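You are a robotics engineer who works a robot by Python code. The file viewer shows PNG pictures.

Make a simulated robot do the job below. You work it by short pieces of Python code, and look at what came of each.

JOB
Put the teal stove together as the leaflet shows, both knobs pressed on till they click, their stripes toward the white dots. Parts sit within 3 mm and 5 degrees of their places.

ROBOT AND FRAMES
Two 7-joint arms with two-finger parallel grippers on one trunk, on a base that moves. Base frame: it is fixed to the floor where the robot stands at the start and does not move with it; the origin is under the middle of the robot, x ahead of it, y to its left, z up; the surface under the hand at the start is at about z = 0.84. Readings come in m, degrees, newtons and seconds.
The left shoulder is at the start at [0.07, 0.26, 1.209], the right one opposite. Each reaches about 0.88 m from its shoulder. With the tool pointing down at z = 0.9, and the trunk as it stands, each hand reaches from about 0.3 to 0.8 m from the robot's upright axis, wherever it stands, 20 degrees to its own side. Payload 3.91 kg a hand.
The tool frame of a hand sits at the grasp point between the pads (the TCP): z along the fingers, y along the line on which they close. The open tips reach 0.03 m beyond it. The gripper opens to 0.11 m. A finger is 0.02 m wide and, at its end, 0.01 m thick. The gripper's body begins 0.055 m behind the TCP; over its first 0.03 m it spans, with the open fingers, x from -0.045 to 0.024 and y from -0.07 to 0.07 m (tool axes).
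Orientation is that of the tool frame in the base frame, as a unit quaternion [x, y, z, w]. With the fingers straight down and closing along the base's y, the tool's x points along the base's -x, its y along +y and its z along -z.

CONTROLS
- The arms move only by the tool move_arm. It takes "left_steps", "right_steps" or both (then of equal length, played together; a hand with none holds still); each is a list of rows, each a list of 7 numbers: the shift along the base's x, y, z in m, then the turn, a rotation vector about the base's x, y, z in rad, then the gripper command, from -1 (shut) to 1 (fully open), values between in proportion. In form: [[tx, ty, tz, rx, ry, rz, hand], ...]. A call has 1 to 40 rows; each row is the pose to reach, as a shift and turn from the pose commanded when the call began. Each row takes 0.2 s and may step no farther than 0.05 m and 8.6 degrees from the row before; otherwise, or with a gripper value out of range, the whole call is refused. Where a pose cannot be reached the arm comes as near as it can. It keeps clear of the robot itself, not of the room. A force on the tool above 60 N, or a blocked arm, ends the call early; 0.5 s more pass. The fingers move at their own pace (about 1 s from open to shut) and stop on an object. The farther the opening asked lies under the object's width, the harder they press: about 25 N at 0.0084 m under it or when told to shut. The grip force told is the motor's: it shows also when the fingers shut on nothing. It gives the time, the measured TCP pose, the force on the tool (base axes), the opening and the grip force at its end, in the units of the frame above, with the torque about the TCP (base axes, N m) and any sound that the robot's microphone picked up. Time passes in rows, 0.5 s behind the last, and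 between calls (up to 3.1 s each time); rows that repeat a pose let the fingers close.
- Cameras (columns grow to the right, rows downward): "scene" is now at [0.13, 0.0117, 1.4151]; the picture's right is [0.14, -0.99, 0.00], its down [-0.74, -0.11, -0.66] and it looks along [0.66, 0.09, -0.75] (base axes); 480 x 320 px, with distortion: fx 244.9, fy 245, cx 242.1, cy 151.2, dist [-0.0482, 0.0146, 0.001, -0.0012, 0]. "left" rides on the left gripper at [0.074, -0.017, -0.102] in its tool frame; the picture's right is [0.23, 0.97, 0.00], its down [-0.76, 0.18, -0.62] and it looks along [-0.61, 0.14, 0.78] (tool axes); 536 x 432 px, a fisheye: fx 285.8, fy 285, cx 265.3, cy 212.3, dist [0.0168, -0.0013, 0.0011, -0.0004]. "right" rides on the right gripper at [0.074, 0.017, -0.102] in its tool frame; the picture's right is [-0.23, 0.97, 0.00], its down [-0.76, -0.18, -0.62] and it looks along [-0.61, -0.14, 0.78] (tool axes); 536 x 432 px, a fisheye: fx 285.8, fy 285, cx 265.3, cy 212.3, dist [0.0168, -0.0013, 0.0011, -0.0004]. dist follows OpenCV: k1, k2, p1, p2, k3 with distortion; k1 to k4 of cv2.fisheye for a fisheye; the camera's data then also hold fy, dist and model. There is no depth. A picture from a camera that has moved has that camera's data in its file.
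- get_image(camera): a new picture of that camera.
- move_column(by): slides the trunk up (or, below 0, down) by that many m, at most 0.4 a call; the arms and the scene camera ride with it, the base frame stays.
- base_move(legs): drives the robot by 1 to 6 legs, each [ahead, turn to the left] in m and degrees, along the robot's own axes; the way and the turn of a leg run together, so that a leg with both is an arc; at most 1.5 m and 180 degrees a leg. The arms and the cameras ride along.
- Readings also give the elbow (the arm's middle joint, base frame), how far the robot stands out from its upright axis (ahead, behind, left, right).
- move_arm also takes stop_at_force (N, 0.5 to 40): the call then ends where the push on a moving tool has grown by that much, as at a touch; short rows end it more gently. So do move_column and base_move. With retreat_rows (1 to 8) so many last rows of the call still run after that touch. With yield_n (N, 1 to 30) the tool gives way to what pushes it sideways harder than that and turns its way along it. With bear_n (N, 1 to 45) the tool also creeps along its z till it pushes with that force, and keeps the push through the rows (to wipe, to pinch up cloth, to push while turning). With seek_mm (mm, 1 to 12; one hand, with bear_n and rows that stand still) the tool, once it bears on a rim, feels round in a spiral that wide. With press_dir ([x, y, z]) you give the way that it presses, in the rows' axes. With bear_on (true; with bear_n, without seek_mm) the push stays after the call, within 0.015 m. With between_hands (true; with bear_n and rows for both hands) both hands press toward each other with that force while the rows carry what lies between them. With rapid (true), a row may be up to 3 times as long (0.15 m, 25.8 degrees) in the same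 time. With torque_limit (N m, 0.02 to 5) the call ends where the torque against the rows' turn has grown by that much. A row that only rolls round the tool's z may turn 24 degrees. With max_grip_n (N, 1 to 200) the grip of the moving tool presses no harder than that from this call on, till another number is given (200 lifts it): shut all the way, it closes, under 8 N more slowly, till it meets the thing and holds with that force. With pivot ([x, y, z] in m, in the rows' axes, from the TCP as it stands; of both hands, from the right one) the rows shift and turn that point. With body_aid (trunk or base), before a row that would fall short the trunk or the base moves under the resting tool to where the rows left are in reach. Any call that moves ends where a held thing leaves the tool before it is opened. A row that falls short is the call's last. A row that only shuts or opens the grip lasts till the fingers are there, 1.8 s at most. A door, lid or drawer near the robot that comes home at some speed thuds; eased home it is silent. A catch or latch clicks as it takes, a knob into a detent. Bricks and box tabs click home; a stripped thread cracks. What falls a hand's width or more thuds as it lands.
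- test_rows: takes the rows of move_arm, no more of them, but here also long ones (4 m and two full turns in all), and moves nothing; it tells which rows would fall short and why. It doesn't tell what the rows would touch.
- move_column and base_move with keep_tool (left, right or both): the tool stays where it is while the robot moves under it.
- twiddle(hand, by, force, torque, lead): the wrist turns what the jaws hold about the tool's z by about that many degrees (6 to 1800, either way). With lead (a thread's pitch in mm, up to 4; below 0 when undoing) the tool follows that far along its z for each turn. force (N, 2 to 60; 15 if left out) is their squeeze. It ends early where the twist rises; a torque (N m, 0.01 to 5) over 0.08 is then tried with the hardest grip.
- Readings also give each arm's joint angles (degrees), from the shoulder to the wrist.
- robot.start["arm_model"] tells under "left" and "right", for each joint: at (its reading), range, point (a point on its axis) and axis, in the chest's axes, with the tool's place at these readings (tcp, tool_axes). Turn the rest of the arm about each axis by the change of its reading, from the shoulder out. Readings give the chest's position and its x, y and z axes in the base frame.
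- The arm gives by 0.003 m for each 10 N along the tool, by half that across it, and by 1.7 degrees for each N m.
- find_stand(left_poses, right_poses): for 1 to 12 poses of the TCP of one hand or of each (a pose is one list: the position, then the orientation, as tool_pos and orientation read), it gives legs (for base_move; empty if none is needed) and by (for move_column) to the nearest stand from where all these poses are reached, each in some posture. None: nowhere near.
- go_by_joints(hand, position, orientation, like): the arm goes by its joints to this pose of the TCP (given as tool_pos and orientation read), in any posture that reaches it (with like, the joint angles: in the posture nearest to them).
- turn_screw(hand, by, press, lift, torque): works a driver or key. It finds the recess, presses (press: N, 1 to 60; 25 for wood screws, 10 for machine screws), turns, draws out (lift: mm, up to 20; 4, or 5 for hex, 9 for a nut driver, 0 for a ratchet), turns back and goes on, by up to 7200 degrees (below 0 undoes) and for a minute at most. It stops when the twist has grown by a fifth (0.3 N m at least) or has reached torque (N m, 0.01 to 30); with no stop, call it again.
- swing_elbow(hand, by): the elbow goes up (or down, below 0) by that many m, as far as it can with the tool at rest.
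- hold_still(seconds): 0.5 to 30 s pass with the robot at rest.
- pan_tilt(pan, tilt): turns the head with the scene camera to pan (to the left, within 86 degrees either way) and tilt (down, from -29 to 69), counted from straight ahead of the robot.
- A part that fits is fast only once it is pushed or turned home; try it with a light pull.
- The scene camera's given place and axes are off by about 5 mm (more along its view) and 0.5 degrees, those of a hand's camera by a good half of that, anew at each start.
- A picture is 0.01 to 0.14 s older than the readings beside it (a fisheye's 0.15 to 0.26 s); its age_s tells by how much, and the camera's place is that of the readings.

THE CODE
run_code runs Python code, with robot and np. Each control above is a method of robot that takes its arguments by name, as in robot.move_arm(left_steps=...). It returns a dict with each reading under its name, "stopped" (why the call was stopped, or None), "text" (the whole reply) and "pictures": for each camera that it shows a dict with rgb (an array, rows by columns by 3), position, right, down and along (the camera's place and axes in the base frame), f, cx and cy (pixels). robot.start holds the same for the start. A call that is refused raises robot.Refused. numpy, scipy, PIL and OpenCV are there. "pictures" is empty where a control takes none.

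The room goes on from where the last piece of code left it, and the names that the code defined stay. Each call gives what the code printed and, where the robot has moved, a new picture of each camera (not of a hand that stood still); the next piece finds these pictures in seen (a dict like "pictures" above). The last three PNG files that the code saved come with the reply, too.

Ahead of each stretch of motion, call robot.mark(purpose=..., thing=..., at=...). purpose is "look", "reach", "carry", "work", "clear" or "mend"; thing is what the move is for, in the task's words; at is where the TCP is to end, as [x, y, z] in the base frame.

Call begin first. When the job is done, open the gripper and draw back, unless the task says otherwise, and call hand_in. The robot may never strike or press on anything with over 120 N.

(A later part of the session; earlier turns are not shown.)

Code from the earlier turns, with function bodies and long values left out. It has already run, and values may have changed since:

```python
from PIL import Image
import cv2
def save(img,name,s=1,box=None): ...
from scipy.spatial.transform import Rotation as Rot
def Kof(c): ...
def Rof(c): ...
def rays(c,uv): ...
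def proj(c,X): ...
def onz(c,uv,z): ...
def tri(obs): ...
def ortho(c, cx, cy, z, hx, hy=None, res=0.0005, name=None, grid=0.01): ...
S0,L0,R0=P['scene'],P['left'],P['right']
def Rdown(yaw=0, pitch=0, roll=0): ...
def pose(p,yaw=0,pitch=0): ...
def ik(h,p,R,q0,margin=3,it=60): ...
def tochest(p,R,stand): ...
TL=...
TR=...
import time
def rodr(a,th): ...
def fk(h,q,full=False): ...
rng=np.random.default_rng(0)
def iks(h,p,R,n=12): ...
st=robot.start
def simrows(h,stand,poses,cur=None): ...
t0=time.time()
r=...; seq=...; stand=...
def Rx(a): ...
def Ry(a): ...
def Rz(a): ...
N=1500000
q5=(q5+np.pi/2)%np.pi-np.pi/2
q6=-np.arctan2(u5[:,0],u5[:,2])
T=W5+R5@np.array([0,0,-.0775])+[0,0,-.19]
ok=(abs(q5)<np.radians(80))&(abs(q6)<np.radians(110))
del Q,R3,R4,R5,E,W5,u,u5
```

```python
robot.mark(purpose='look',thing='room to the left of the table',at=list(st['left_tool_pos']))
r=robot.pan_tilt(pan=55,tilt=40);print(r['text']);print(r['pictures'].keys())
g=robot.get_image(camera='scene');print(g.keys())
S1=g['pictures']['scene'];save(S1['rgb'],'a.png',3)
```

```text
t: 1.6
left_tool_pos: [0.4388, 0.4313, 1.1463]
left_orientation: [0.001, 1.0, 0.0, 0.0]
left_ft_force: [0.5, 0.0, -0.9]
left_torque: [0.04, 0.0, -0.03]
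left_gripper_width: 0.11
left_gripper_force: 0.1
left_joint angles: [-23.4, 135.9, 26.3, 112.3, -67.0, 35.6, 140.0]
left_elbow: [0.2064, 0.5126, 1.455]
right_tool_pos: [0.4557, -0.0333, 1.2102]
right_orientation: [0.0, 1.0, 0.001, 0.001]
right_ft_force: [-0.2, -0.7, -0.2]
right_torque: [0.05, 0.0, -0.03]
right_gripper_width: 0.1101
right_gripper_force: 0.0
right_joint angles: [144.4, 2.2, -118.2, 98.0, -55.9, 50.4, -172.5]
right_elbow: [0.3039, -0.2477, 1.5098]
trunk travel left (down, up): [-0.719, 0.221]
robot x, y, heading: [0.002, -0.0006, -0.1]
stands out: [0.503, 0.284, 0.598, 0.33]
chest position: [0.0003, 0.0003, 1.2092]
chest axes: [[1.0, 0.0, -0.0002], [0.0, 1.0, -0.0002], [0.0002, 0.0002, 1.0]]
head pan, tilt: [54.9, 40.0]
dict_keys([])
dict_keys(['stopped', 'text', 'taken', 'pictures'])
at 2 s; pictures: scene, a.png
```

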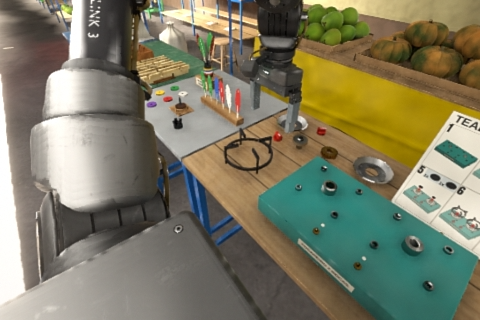

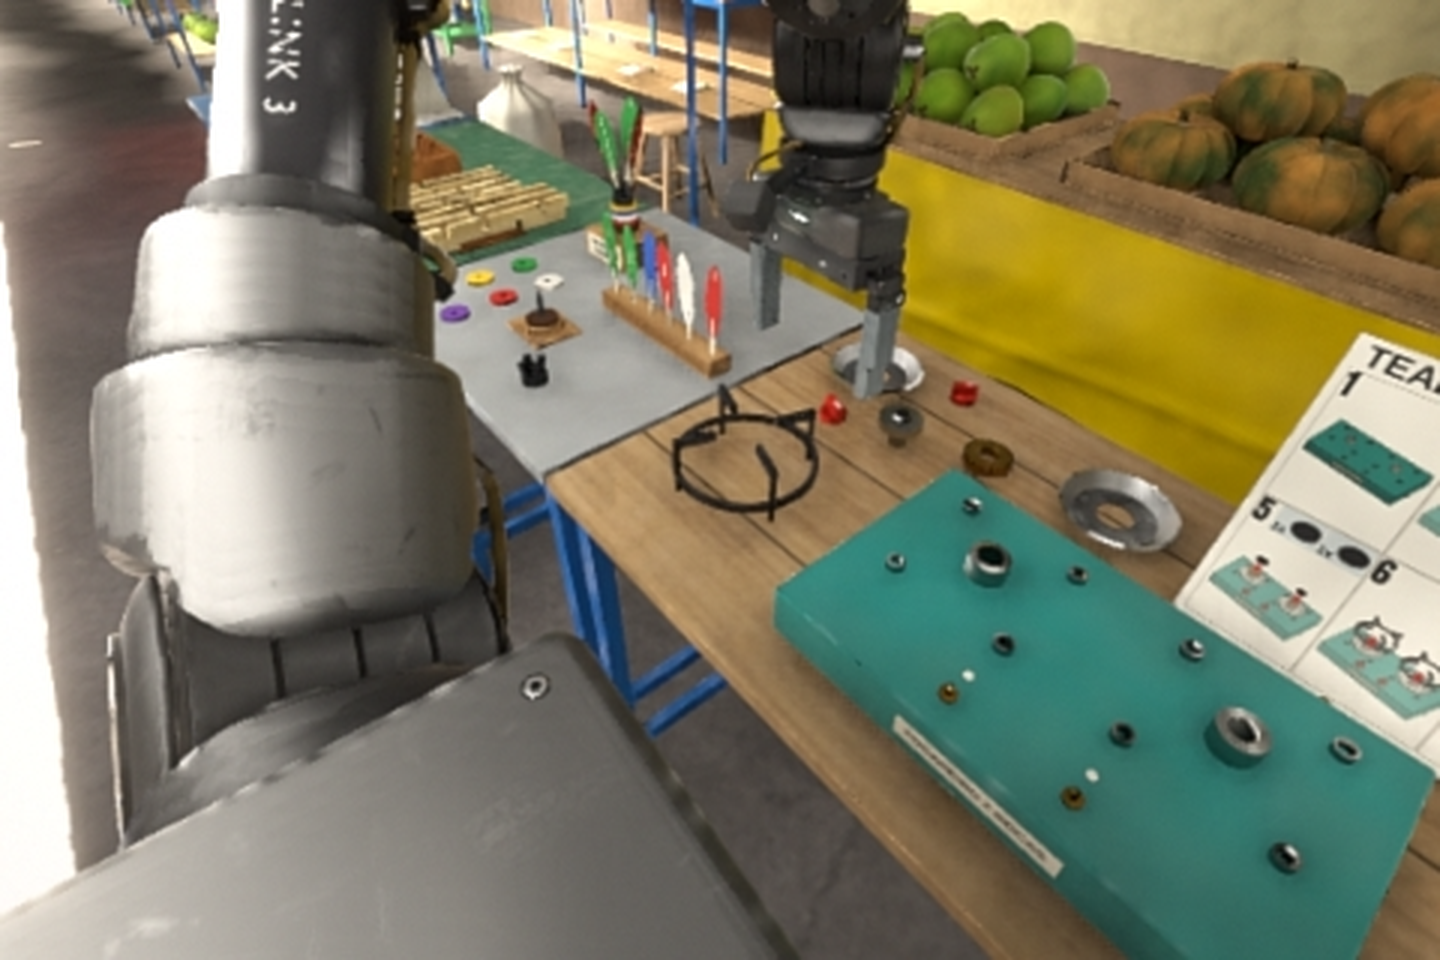

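```python
print(tri([(S0,(274.5,91)),(L0,(23,247))]))
print(tri([(S0,(215,29.5)),(S1,(454,110.5))]))
print(tri([(S0,(317,111)),(R0,(247,250))]))
print(onz(S0,(115,288),0),onz(S0,(322,302),0))
print(onz(S1,(182,159),.845),onz(S1,(285,108),.845),onz(S1,(240,122),.85), tri([(S1,(238,89)),(L0,(461,269)),]))
CUR=dict(st)
def upd(r):
    for k,v in r.items():
        if k not in('pictures','text'): CUR[k]=v
    return r
def tp(h): return np.array(CUR[h+'_tool_pos'],float),Rot.from_quat(CUR[h+'_orientation'])
GR={'left':1.0,'right':1.0}
def gcmd(w): return float(np.clip(w/0.055-1,-1,1))
CMD={h:tp(h) for h in('left','right')}
def path(h,wps,step=0.035,astep=7.0,smooth=True,start=None):
    # wps: (pos, Rot or None, opening or None); returns absolute poses
    p,R=start or CMD[h];g=GR[h];dense=[];cost=[0];dense.append((p,R,g))
    for w in wps:
        p1=np.array(w[0],float);R1=w[1] if len(w)>1 and w[1] is not None else R
        g1=gcmd(w[2]) if len(w)>2 and w[2] is not None else g
        rv=(R1*R.inv()).as_rotvec();c=max(np.linalg.norm(p1-p)/step,np.degrees(np.linalg.norm(rv))/astep,1e-3)
        n=max(2,int(c*10))
        for i in range(1,n+1):
            s=i/n;dense.append((p+(p1-p)*s,Rot.from_rotvec(rv*s)*R,g+(g1-g)*s));cost.append(cost[-1]+c/n)
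        p,R,g=p1,R1,g1
    cost=np.array(cost);L=cost[-1]
    Ps=np.array([d[0] for d in dense])
    if smooth and len(wps)>1:
        P2=Ps.copy()
        for i in range(len(Ps)):
            k=min(8,i,len(Ps)-1-i);P2[i]=Ps[i-k:i+k+1].mean(0)
        Ps=P2
    n=int(np.ceil(L+(1 if L>1 else 0)));wts=np.ones(n)
    if n>=3: wts[0]=wts[-1]=0.5
    ss=np.cumsum(wts)/wts.sum()*L;out=[]
    for s in ss:
        i=int(np.argmin(abs(cost-s)));out.append((Ps[i],dense[i][1],dense[i][2]))
    out[-1]=(p,R,g)
    return out
def torows(h,poses):
    p0,R0_=CMD[h]
    return [[*map(float,p-p0),*map(float,(R*R0_.inv()).as_rotvec()),float(g)] for p,R,g in poses]
def brief(h,r):
    p,R=tp(h);e=(R*Rot.from_quat([0,1,0,0]).inv()).as_euler('ZYX',degrees=True)
    print(h,'t',CUR['t'],'pos',p,'ypr',np.round(e*[1,-1,1],1),'F',CUR[h+'_ft_force'],'T',CUR[h+'_torque'],'w',CUR[h+'_gripper_width'],'gf',CUR[h+'_gripper_force'],'q',CUR[h+'_joint angles'],'chest z',CUR['chest position'][2],'| stopped:',r['stopped'])
    known=('t:','left_','right_','trunk','robot x','stands','chest','head')
    for l in r['text'].split('\n'):
        if not l.startswith(known) or 'mean' in l: print('   >',l)
def play(h,poses,**kw):
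    for i in range(0,len(poses),40):
        ch=poses[i:i+40]
        r=upd(robot.move_arm(**{h+'_steps':torows(h,ch)},**kw));GR[h]=ch[-1][2]
        p,R=tp(h)
        if r['stopped'] or 'bear_n' in kw or 'yield_n' in kw or np.linalg.norm(p-ch[-1][0])>0.008: CMD[h]=(p,R)
        else: CMD[h]=(ch[-1][0],ch[-1][1])
        if r['stopped']: break
    brief(h,r);return r
def go(h,wps,step=0.035,astep=7.0,**kw): return play(h,path(h,wps,step,astep),**kw)
def test(h,wps):
    R=CMD[h][1];ps=[]
    for w in wps:
        R=w[1] if len(w)>1 and w[1] is not None else R;ps.append((np.array(w[0],float),R,GR[h]))
    t=robot.test_rows(**{h+'_steps':torows(h,ps)})['text'];print(t);return t
PICS={}
def snap(cam,name,n=1):
    c=robot.get_image(camera=cam)['pictures'][cam]
    if n>1:
        acc=np.asarray(c['rgb'],float)
        for i in range(n-1):
            c=robot.get_image(camera=cam)['pictures'][cam];acc=acc+np.asarray(c['rgb'],float)
        c['rgb']=np.round(acc/n).astype(np.uint8)
    c['cam']=cam
    if cam!='scene': c['tool']=tp(cam);c['w']=CUR[cam+'_gripper_width']
    PICS[name]=c;return c
for n,c,cam in(('S0',S0,'scene'),('S1',S1,'scene'),('L0',L0,'left'),('R0',R0,'right')):
    c['cam']=cam;PICS[n]=c
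    if cam!='scene':
        c['tool']=tp(cam);p,R=c['tool'];print(cam,R.inv().apply(c['position']-p),R.inv().as_matrix()@Rof(c))
```

```text
(array([0.8062, 0.0022, 0.9485]), [array([-0.1,  1.1]), array([-0.4,  1.6])])
(array([0.8574, 0.1966, 1.1155]), [array([-0. ,  0.1]), array([ 0.1, -0.1])])
(array([ 0.7836, -0.1456,  0.907 ]), [array([ 1. , -0.3]), array([ 1.4, -0.7])])
[0.3274 0.7115 0.    ] [ 0.4171 -0.3568  0.    ]
[0.2989 0.7284 0.845 ] [0.8468 0.7834 0.845 ] [0.6005 0.7999 0.85  ] (array([0.6341, 0.8558, 0.9687]), [array([0.8, 0.6]), array([2.1, 0.2])])
left [ 0.0727 -0.0186 -0.1037] [[ 0.2278 -0.7614 -0.6068]
 [ 0.9736  0.1778  0.1424]
 [-0.0005 -0.6234  0.782 ]]
right [ 0.0724  0.0161 -0.1007] [[-0.2268 -0.762  -0.6065]
 [ 0.974  -0.1764 -0.1426]
 [ 0.0018 -0.623   0.7821]]
at 2 s; pictures: none, as the robot has not moved
```

```python
from scipy import ndimage as ni
acc=[T[ok]]
for rep in range(3):
    Q=np.radians(rng.uniform([60,-20,-144,10],[167,90,-70,141],(N,4)))
    R3=Ry(-Q[:,0])@Rx(Q[:,1])@Rz(Q[:,2]);R4=R3@Ry(-Q[:,3])
    W5=np.array([.07,.26,0])+R3@np.array([.031,0,-.3784])+R4@np.array([-.031,0,-.2321])
    u=R4[:,2,:];q5=np.arctan2(-u[:,1],u[:,2]);q5=(q5+np.pi/2)%np.pi-np.pi/2
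    R5=R4@Rx(q5);u5=R5[:,2,:];q6=-np.arctan2(u5[:,0],u5[:,2])
    T_=W5+R5@np.array([0,0,-.0775])+[0,0,-.19]
    acc.append(T_[(abs(q5)<np.radians(81))&(abs(q6)<np.radians(110))])
del Q,R3,R4,R5,W5,u,u5
A=np.concatenate(acc);org=np.array([-0.1,-0.4,-0.6])
H,_=np.histogramdd(A,[org[0]+np.arange(101)*.01,org[1]+np.arange(141)*.01,org[2]+np.arange(71)*.01])
occ=ni.binary_closing(H>0,iterations=1)
sd=(ni.distance_transform_edt(occ)-ni.distance_transform_edt(~occ))*.01
def marg(h,p,stand):
    pc,_=tochest(p,np.eye(3),stand)
    if h=='right': pc[1]*=-1
    return float(ni.map_coordinates(sd,((pc-org)/.01-.5)[:,None],order=1,mode='nearest')[0])
def best(req,zs=(1.16,1.21,1.26,1.31,1.36,1.41)):
    G=np.array(np.meshgrid(np.arange(0.05,0.2,.01),np.arange(0.05,0.32,.015),np.arange(-35,36,3.),zs)).reshape(4,-1).T
    M=[]
    for h,p in req:
        d=np.array(p)-G[:,[0,1,3]];c,s=np.cos(np.radians(G[:,2])),np.sin(np.radians(G[:,2]))
        pc=np.c_[c*d[:,0]+s*d[:,1],(-s*d[:,0]+c*d[:,1])*(1 if h=='left' else -1),d[:,2]]
        M.append(ni.map_coordinates(sd,((pc-org)/.01-.5).T,order=1,mode='nearest'))
    M=np.array(M).T
    for z in zs:
        m=np.where(G[:,3]==z)[0];i=m[np.argmax(M[m].min(1))];print(G[i],M[i].round(3))
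req1=[('left',(0.833,0.557,0.88)),('left',(0.43,0.235,0.95)),('left',(0.43,0.235,0.99)),('left',(0.437,0.125,0.95)),('left',(0.437,0.125,0.99)),('left',(0.56,0.315,1.02)),('right',(0.697,-0.211,0.89)),('right',(0.697,-0.128,0.88)),('right',(0.58,0.08,0.98))]
best(req1)
req2=[('right',(0.873,-0.31,0.87)),('right',(0.56,0.315,1.0)),('right',(0.58,0.08,1.02)),('right',(0.53,-0.22,0.9)),('left',(0.51,0.62,0.9)),('left',(0.56,0.315,1.02))]
print();best(req2);print();best(req1+req2)
```

```text
[  0.11   0.26 -11.     1.16] [0.045 0.045 0.044 0.055 0.064 0.09  0.049 0.065 0.168]
[  0.12   0.26 -11.     1.21] [0.043 0.046 0.04  0.044 0.047 0.081 0.05  0.076 0.16 ]
[  0.12    0.245 -11.      1.26 ] [0.037 0.048 0.037 0.049 0.053 0.076 0.046 0.069 0.169]
[  0.14   0.26 -14.     1.31] [0.059 0.057 0.04  0.044 0.045 0.063 0.045 0.063 0.17 ]
[  0.15    0.245 -14.      1.36 ] [0.05  0.07  0.047 0.05  0.047 0.062 0.042 0.064 0.166]
[  0.17   0.23 -14.     1.41] [0.044 0.083 0.057 0.055 0.043 0.068 0.047 0.059 0.16 ]

[0.19  0.185 4.    1.16 ] [0.006 0.033 0.049 0.003 0.031 0.057]
[0.2  0.2  7.   1.21] [0.017 0.061 0.018 0.016 0.04  0.066]
[ 0.16  0.14 16.    1.26] [0.024 0.07  0.039 0.024 0.152 0.127]
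[ 0.12   0.065 28.     1.31 ] [0.037 0.087 0.069 0.034 0.092 0.113]
[ 0.17  0.08 25.    1.36] [0.052 0.074 0.053 0.051 0.131 0.164]
[ 0.18  0.05 34.    1.41] [0.055 0.105 0.056 0.066 0.07  0.12 ]

[0.17 0.17 7.   1.16] [ 0.021  0.013  0.016  0.009  0.022  0.085  0.13   0.141  0.057 -0.002  0.04   0.058  0.003  0.063  0.085]
[0.17  0.155 7.    1.21 ] [0.008 0.007 0.006 0.014 0.022 0.076 0.164 0.153 0.066 0.003 0.025 0.064 0.018 0.085 0.076]
[0.18  0.155 7.    1.26 ] [ 0.012  0.016 -0.001  0.007  0.007  0.071  0.173  0.164  0.064  0.01   0.019  0.059  0.032  0.098  0.071]
[ 0.19   0.125 10.     1.31 ] [ 0.006  0.026  0.009  0.008  0.008  0.075  0.168  0.161  0.074  0.025 -0.002  0.063  0.038  0.137  0.075]
[ 0.2    0.125 10.     1.36 ] [-0.004  0.048  0.025 -0.004 -0.004  0.083  0.125  0.115  0.089  0.019  0.003  0.072  0.067  0.135  0.083]
[0.2  0.14 7.   1.41] [-0.016  0.076  0.052  0.023 -0.     0.096  0.075  0.065  0.118 -0.02  -0.004  0.098  0.085  0.085  0.096]
at 2 s; pictures: none, as the robot has not moved
```

```python
robot.mark(purpose='reach',thing='stand in front of the teal stove and its parts',at=[0.65,0.58,1.146])
r=upd(robot.base_move(legs=[[0,62.9],[0.281,0],[0,-74.8]]));print(r['text'])
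r=upd(robot.pan_tilt(pan=14,tilt=55))
for h in CMD: CMD[h]=tp(h)
S2=snap('scene','S2',4);L1=snap('left','L1',4);R1=snap('right','R1',4)
save(S2['rgb'],'a.png',3);save(L1['rgb'],'b.png',2.8,(0,0,536,300));save(R1['rgb'],'c.png',2.8,(0,0,536,300))
```

```text
t: 9.9
left_tool_pos: [0.628, 0.5991, 1.1454]
left_orientation: [0.083, 0.997, 0.0, 0.001]
left_ft_force: [-0.2, 0.3, 0.2]
left_torque: [-0.03, 0.01, -0.02]
left_gripper_width: 0.11
left_gripper_force: 0.0
left_joint angles: [-23.4, 135.9, 26.2, 112.4, -66.9, 35.5, 140.0]
left_elbow: [0.4136, 0.7218, 1.455]
right_tool_pos: [0.5661, 0.1398, 1.2112]
right_orientation: [0.084, 0.996, 0.0, 0.0]
right_ft_force: [1.0, 0.8, 1.2]
right_torque: [0.04, -0.01, 0.0]
right_gripper_width: 0.1101
right_gripper_force: 0.0
right_joint angles: [144.4, 2.2, -118.2, 97.9, -55.9, 50.4, -172.5]
right_elbow: [0.3812, -0.0458, 1.5096]
trunk travel left (down, up): [-0.719, 0.221]
robot x, y, heading: [0.1219, 0.25, -9.6]
stands out: [0.503, 0.284, 0.597, 0.33]
chest position: [0.1231, 0.2478, 1.2092]
chest axes: [[0.986, -0.1668, -0.0002], [0.1668, 0.986, 0.0001], [0.0002, -0.0001, 1.0]]
head pan, tilt: [54.9, 40.0]
at 11 s; pictures: scene, right, left, a.png, b.png, c.png
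```

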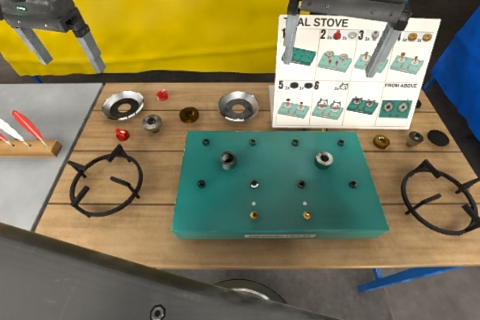

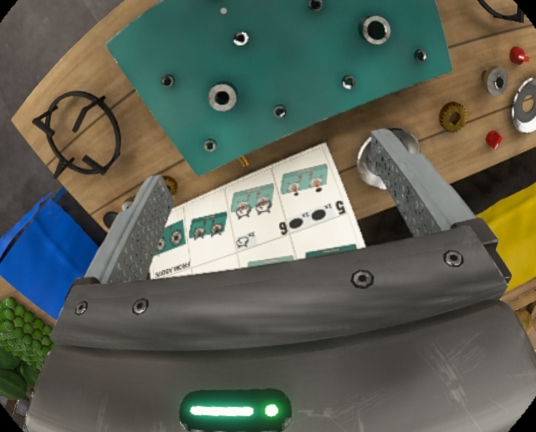

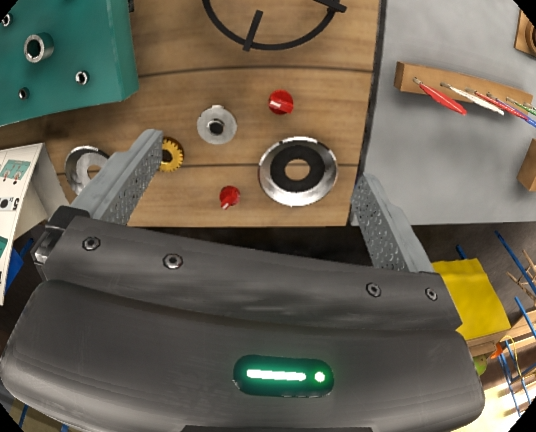

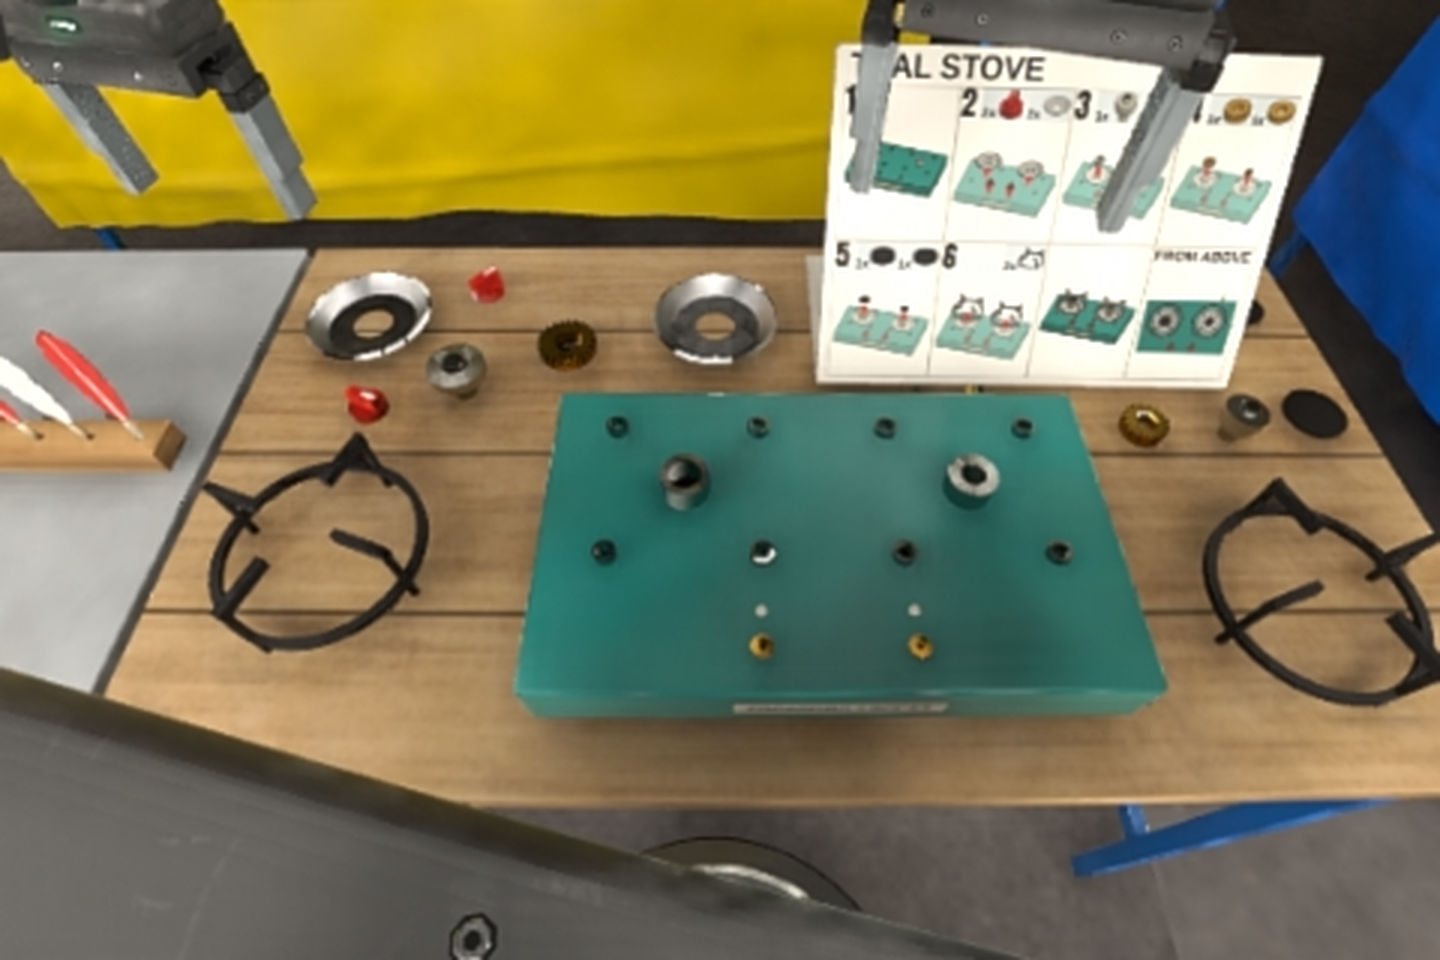

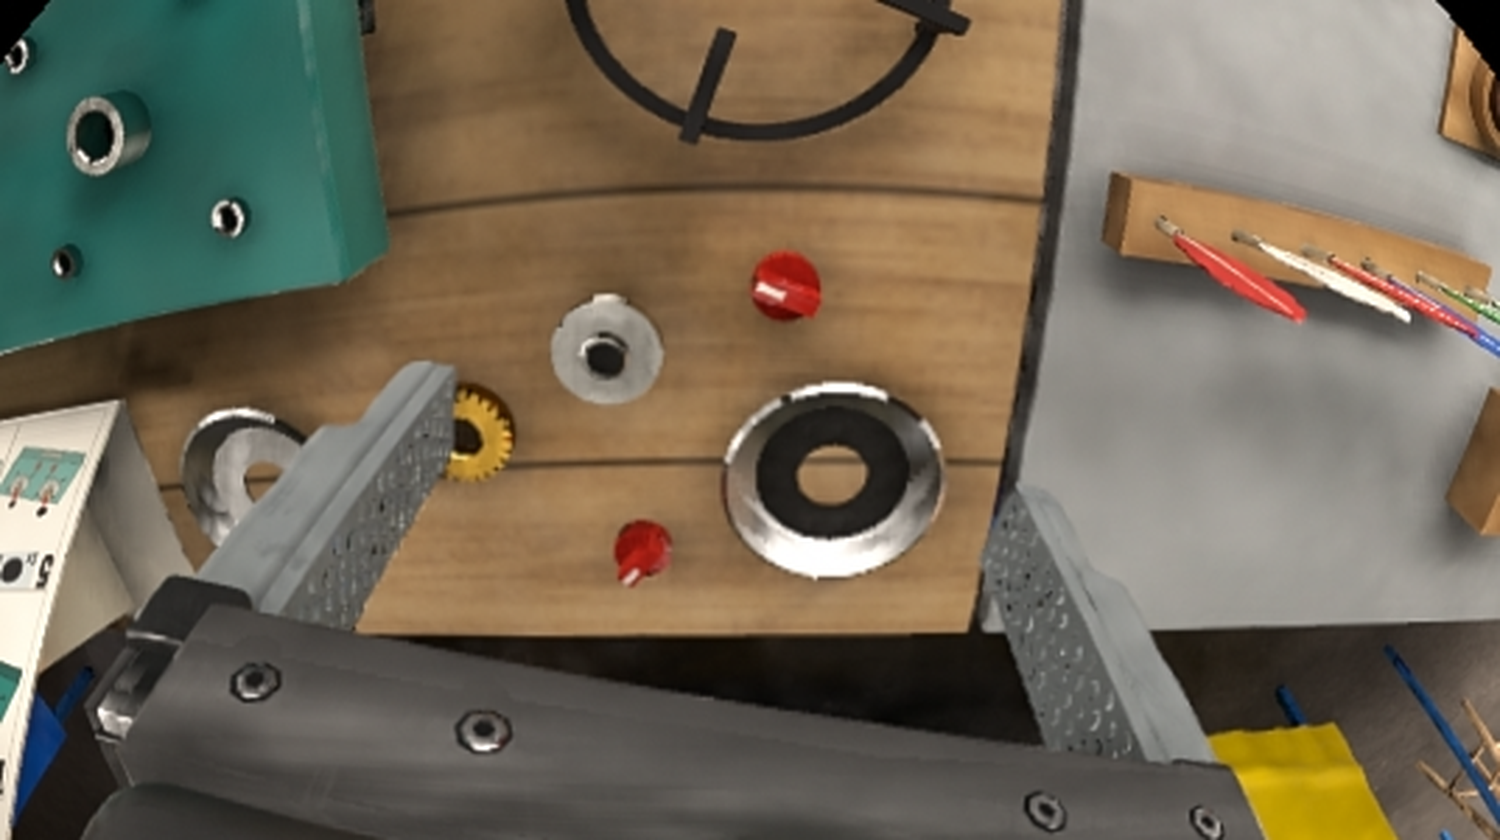

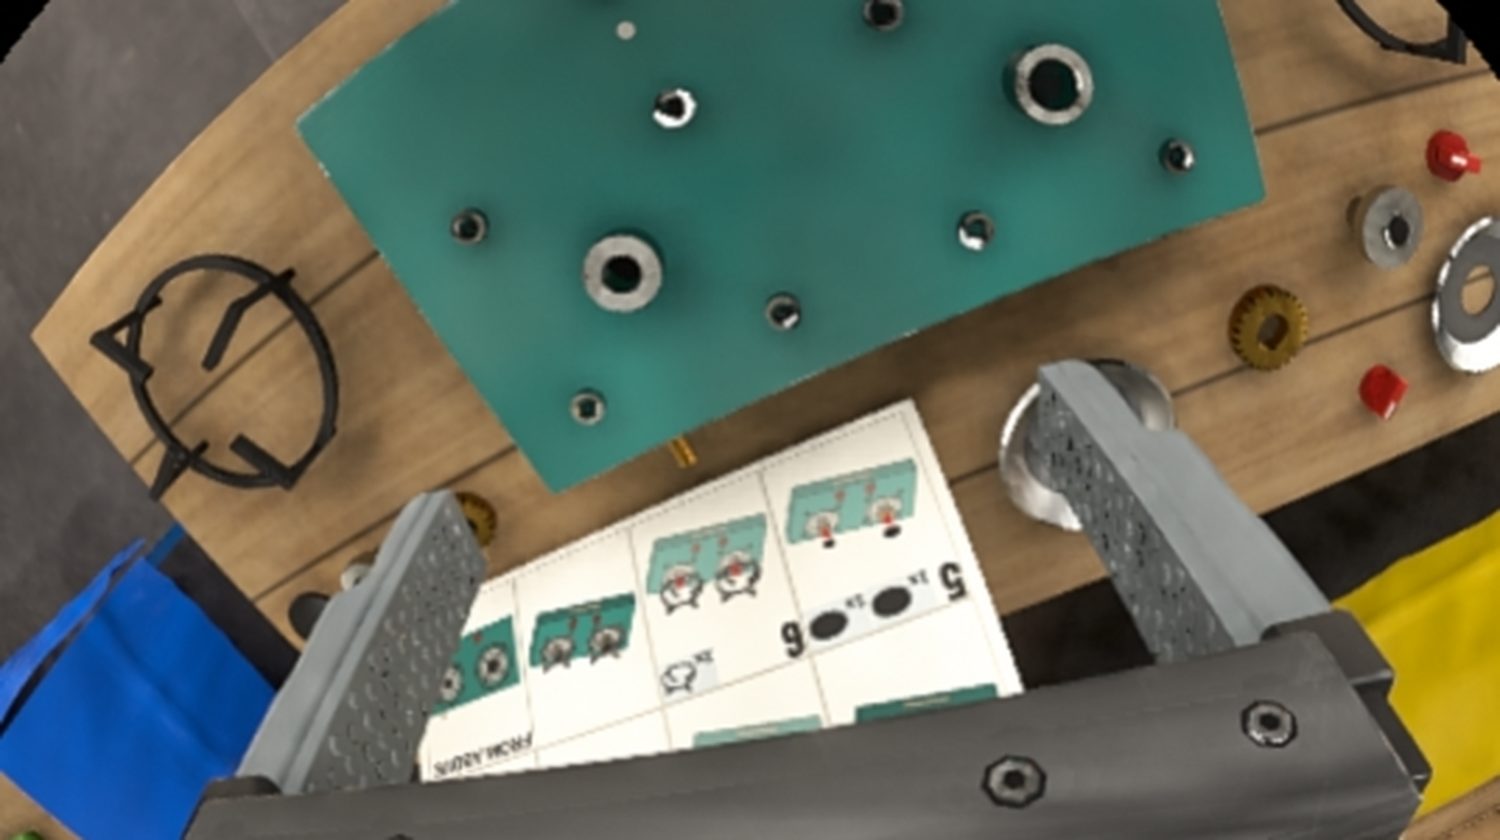

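```python
def view(c,X,half=0.04,n=300,overlay=None):
    # virtual pinhole view aimed at X, world up kept up
    X=np.array(X,float);d=X-c['position'];d/=np.linalg.norm(d)
    up=np.array([0,0,1.]) if abs(d[2])<0.97 else np.array([1.,0,0])
    rt=np.cross(d,up);rt/=np.linalg.norm(rt);dn=np.cross(d,rt)
    s=np.linspace(-half,half,n);U,V=np.meshgrid(s,s)
    uv=proj(c,X+U.reshape(-1,1)*rt+V.reshape(-1,1)*dn).astype(np.float32)
    im=cv2.remap(np.asarray(c['rgb']).astype(np.uint8),uv[:,0].reshape(n,n),uv[:,1].reshape(n,n),cv2.INTER_CUBIC)
    if overlay is not None:
        D=np.linalg.norm(X-c['position']);v=np.asarray(overlay)-c['position'];v=v*(D/(v@d))[:,None]
        for a,b in zip((v@rt+half)/(2*half)*(n-1),(v@dn+half)/(2*half)*(n-1)):
            if 0<=a<n-1 and 0<=b<n-1: im[int(round(b)),int(round(a))]=(255,0,255); im[int(round(b)),max(0,int(round(a))-1)]=(255,0,255)
    return im
def tiles(rows,name):
    w=max(sum(i.shape[1] for i in r) for r in rows)
    Image.fromarray(np.vstack([np.pad(np.hstack(r),((0,0),(0,w-sum(i.shape[1] for i in r)),(0,0))) for r in rows])).save(name)
V=[S0,S2,L0,L1,R1]
tiles([[view(c,X,hf) for c in V] for X,hf in [((0.775,0.67,0.85),.08),((0.80,0.30,0.85),.08),((0.69,0.54,0.87),.04),((0.75,0.448,0.855),.04)]],'a.png')
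tiles([[view(c,X,hf) for c in V] for X,hf in [((0.66,0.625,0.86),.03),((0.828,0.55,0.86),.03)]]+[[view(c,X,hf) for c in [S0,S1,S2,L0,R0]] for X,hf in [((0.43,0.234,0.915),.02),((0.437,0.125,0.915),.02)]],'b.png')
save(S2['rgb'],'c.png',8,(268,10,446,135))
```

```text
at 11 s; pictures: a.png, b.png, c.png
```

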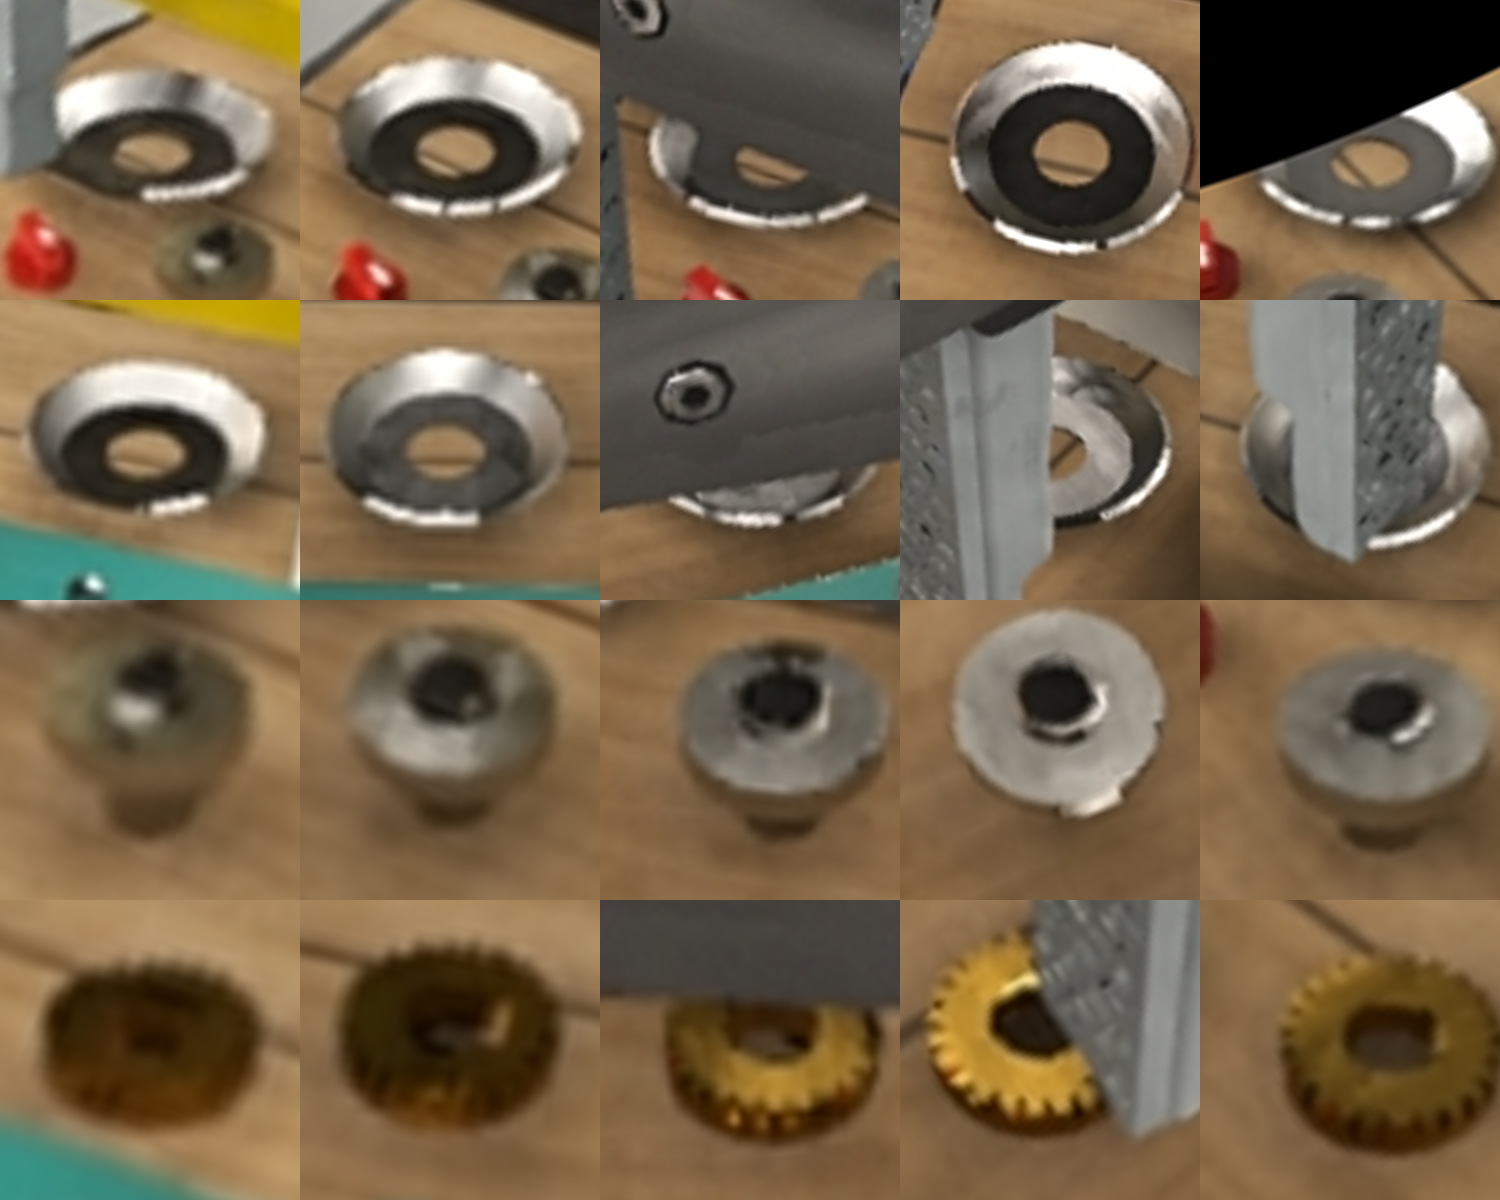

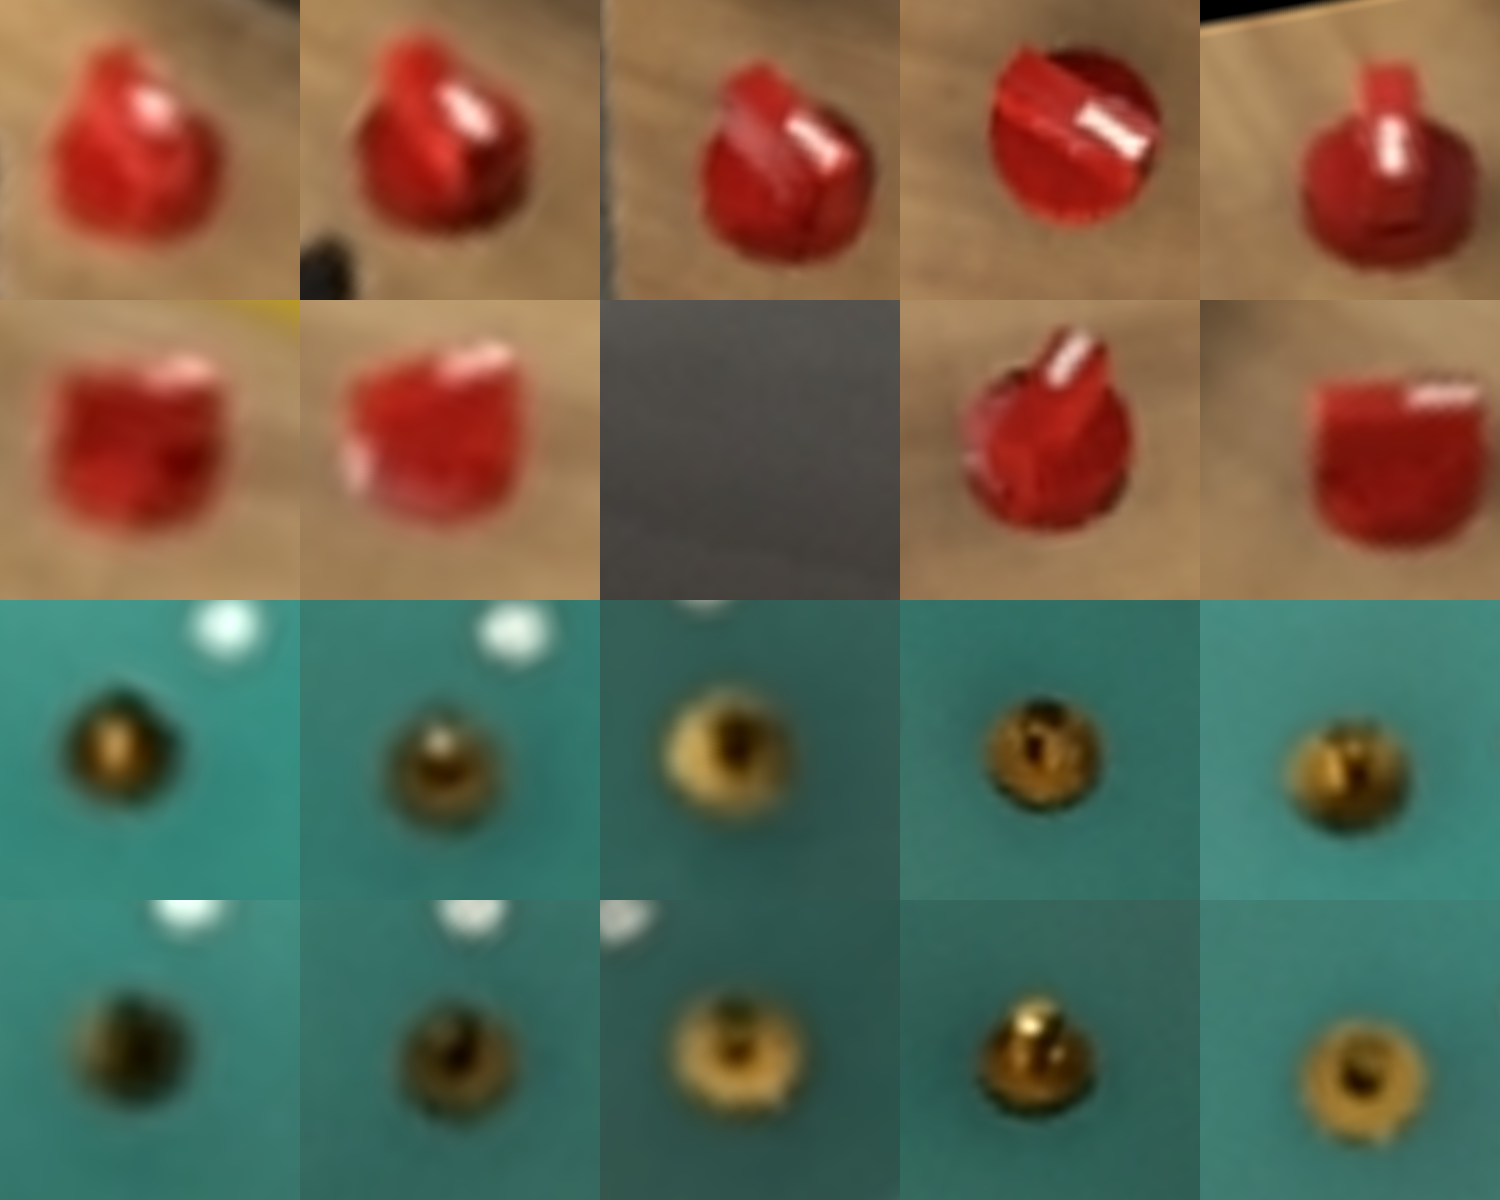

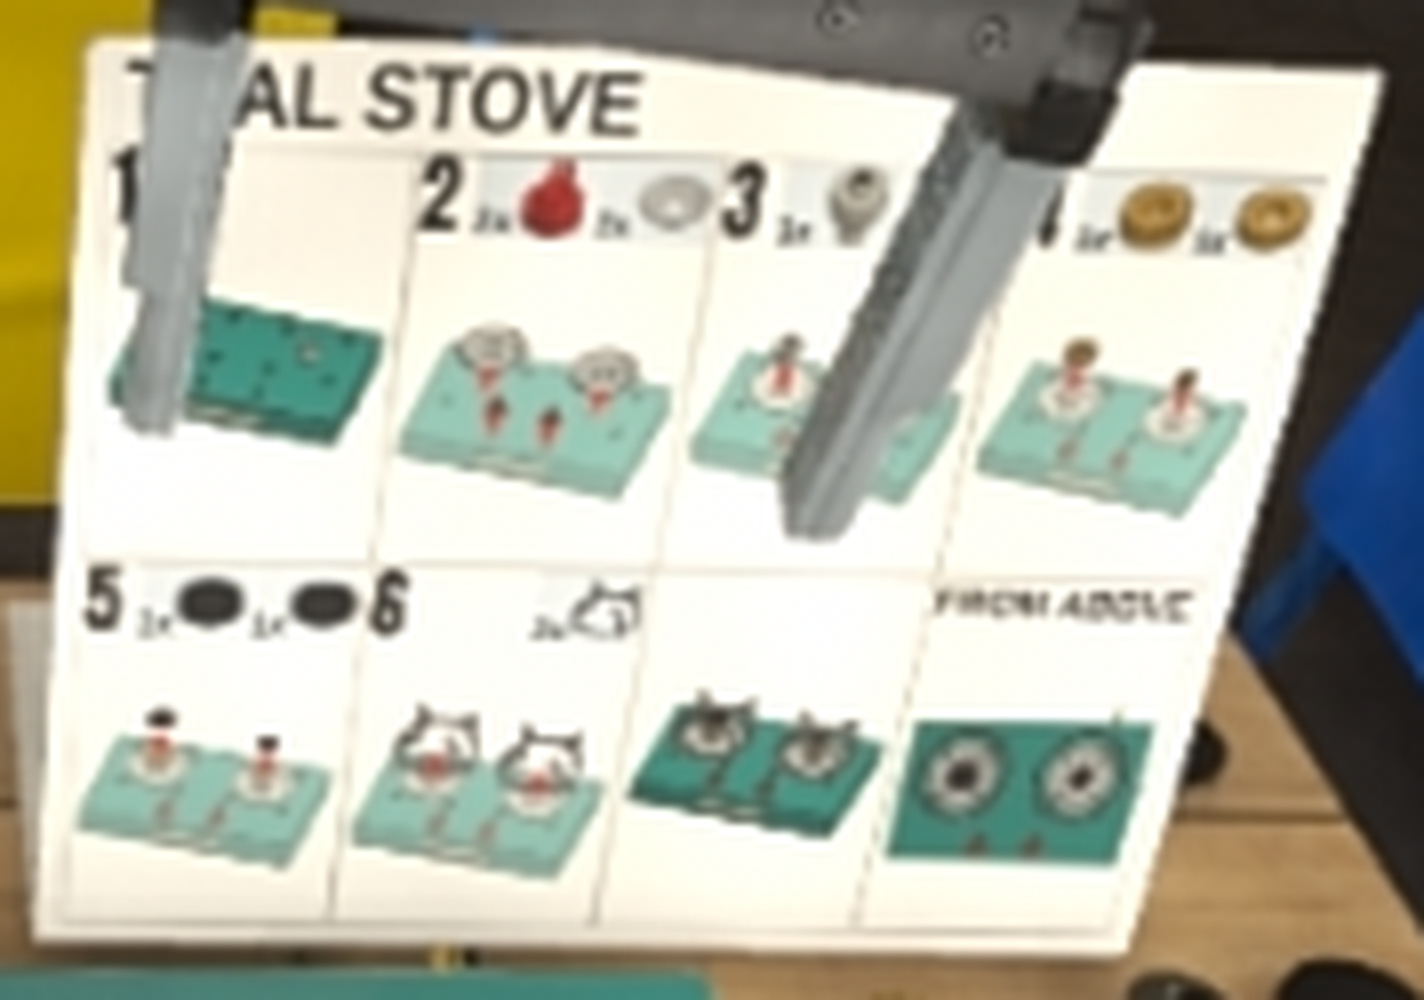

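```python
def fkw(h,cur=None):
    cur=cur or CUR
    P_,Rt=fk(h,cur[h+'_joint angles']);C=np.array(cur['chest axes']).T
    return np.array(cur['chest position'])+C@P_,Rot.from_matrix(C@Rt)
for c,cur in((L0,st),(L1,CUR),(R0,st),(R1,CUR)):
    h=c['cam'];c['fk']=fkw(h,cur)
    for nm in('tool','fk'):
        p,R=c[nm];print(h,nm,p,R.inv().apply(c['position']-p),(R.inv()*Rot.from_matrix(Rof(c))).as_euler('zyx',degrees=True))
# rough stove model
ST=dict(x=0.568,y=0.189,a=4.1,z=0.912)
def sw(u,v,w=0,S=None):
    S=S or ST;a=np.radians(S['a']);return np.array([S['x']+u*np.cos(a)-v*np.sin(a),S['y']+u*np.sin(a)+v*np.cos(a),S['z']+w])
def ot(c,X,half=0.02,n=200):
    im=np.array(ortho(c,X[0],X[1],X[2],half,res=2*half/n,grid=0))[:n,:n].copy()
    im[n//2,::4]=(255,0,255);im[::4,n//2]=(255,0,255);return im
V=[S0,S1,S2,L0,L1,R0,R1]
tiles([[ot(c,X,hf) for c in V] for X,hf in [(sw(0,.1175,.025),.025),(sw(0,-.1175,.025),.025),(sw(-.107,.055),.0125),(sw(-.107,-.055),.0125),(sw(.06,.1775,.008),.0125),(sw(-.06,-.0575,.008),.0125)]],'a.png')
```

```text
left tool [0.4388 0.4313 1.1463] [ 0.0727 -0.0186 -0.1037] [ 73.3417 -37.3622 -10.3222]
left fk [0.4391 0.4293 1.1477] [ 0.073  -0.0165 -0.1023] [ 73.5267 -37.3929 -10.2164]
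left tool [0.6279 0.5995 1.1453] [ 0.0741 -0.0181 -0.1043] [ 73.5246 -37.23   -10.0931]
left fk [0.6269 0.5983 1.147 ] [ 0.0735 -0.0168 -0.1024] [ 73.3673 -37.3376 -10.1591]
right tool [ 0.4557 -0.0333  1.2102] [ 0.0724  0.0161 -0.1007] [106.5723 -37.3383  10.3336]
right fk [ 0.4555 -0.0333  1.2103] [ 0.0724  0.0159 -0.1004] [106.6783 -37.4693  10.2414]
right tool [0.5661 0.1402 1.2113] [ 0.0721  0.0158 -0.1016] [106.6085 -37.3339  10.2999]
right fk [0.5667 0.1394 1.2107] [ 0.0728  0.0166 -0.1022] [106.6771 -37.3106  10.3691]
at 11 s; pictures: a.png
```

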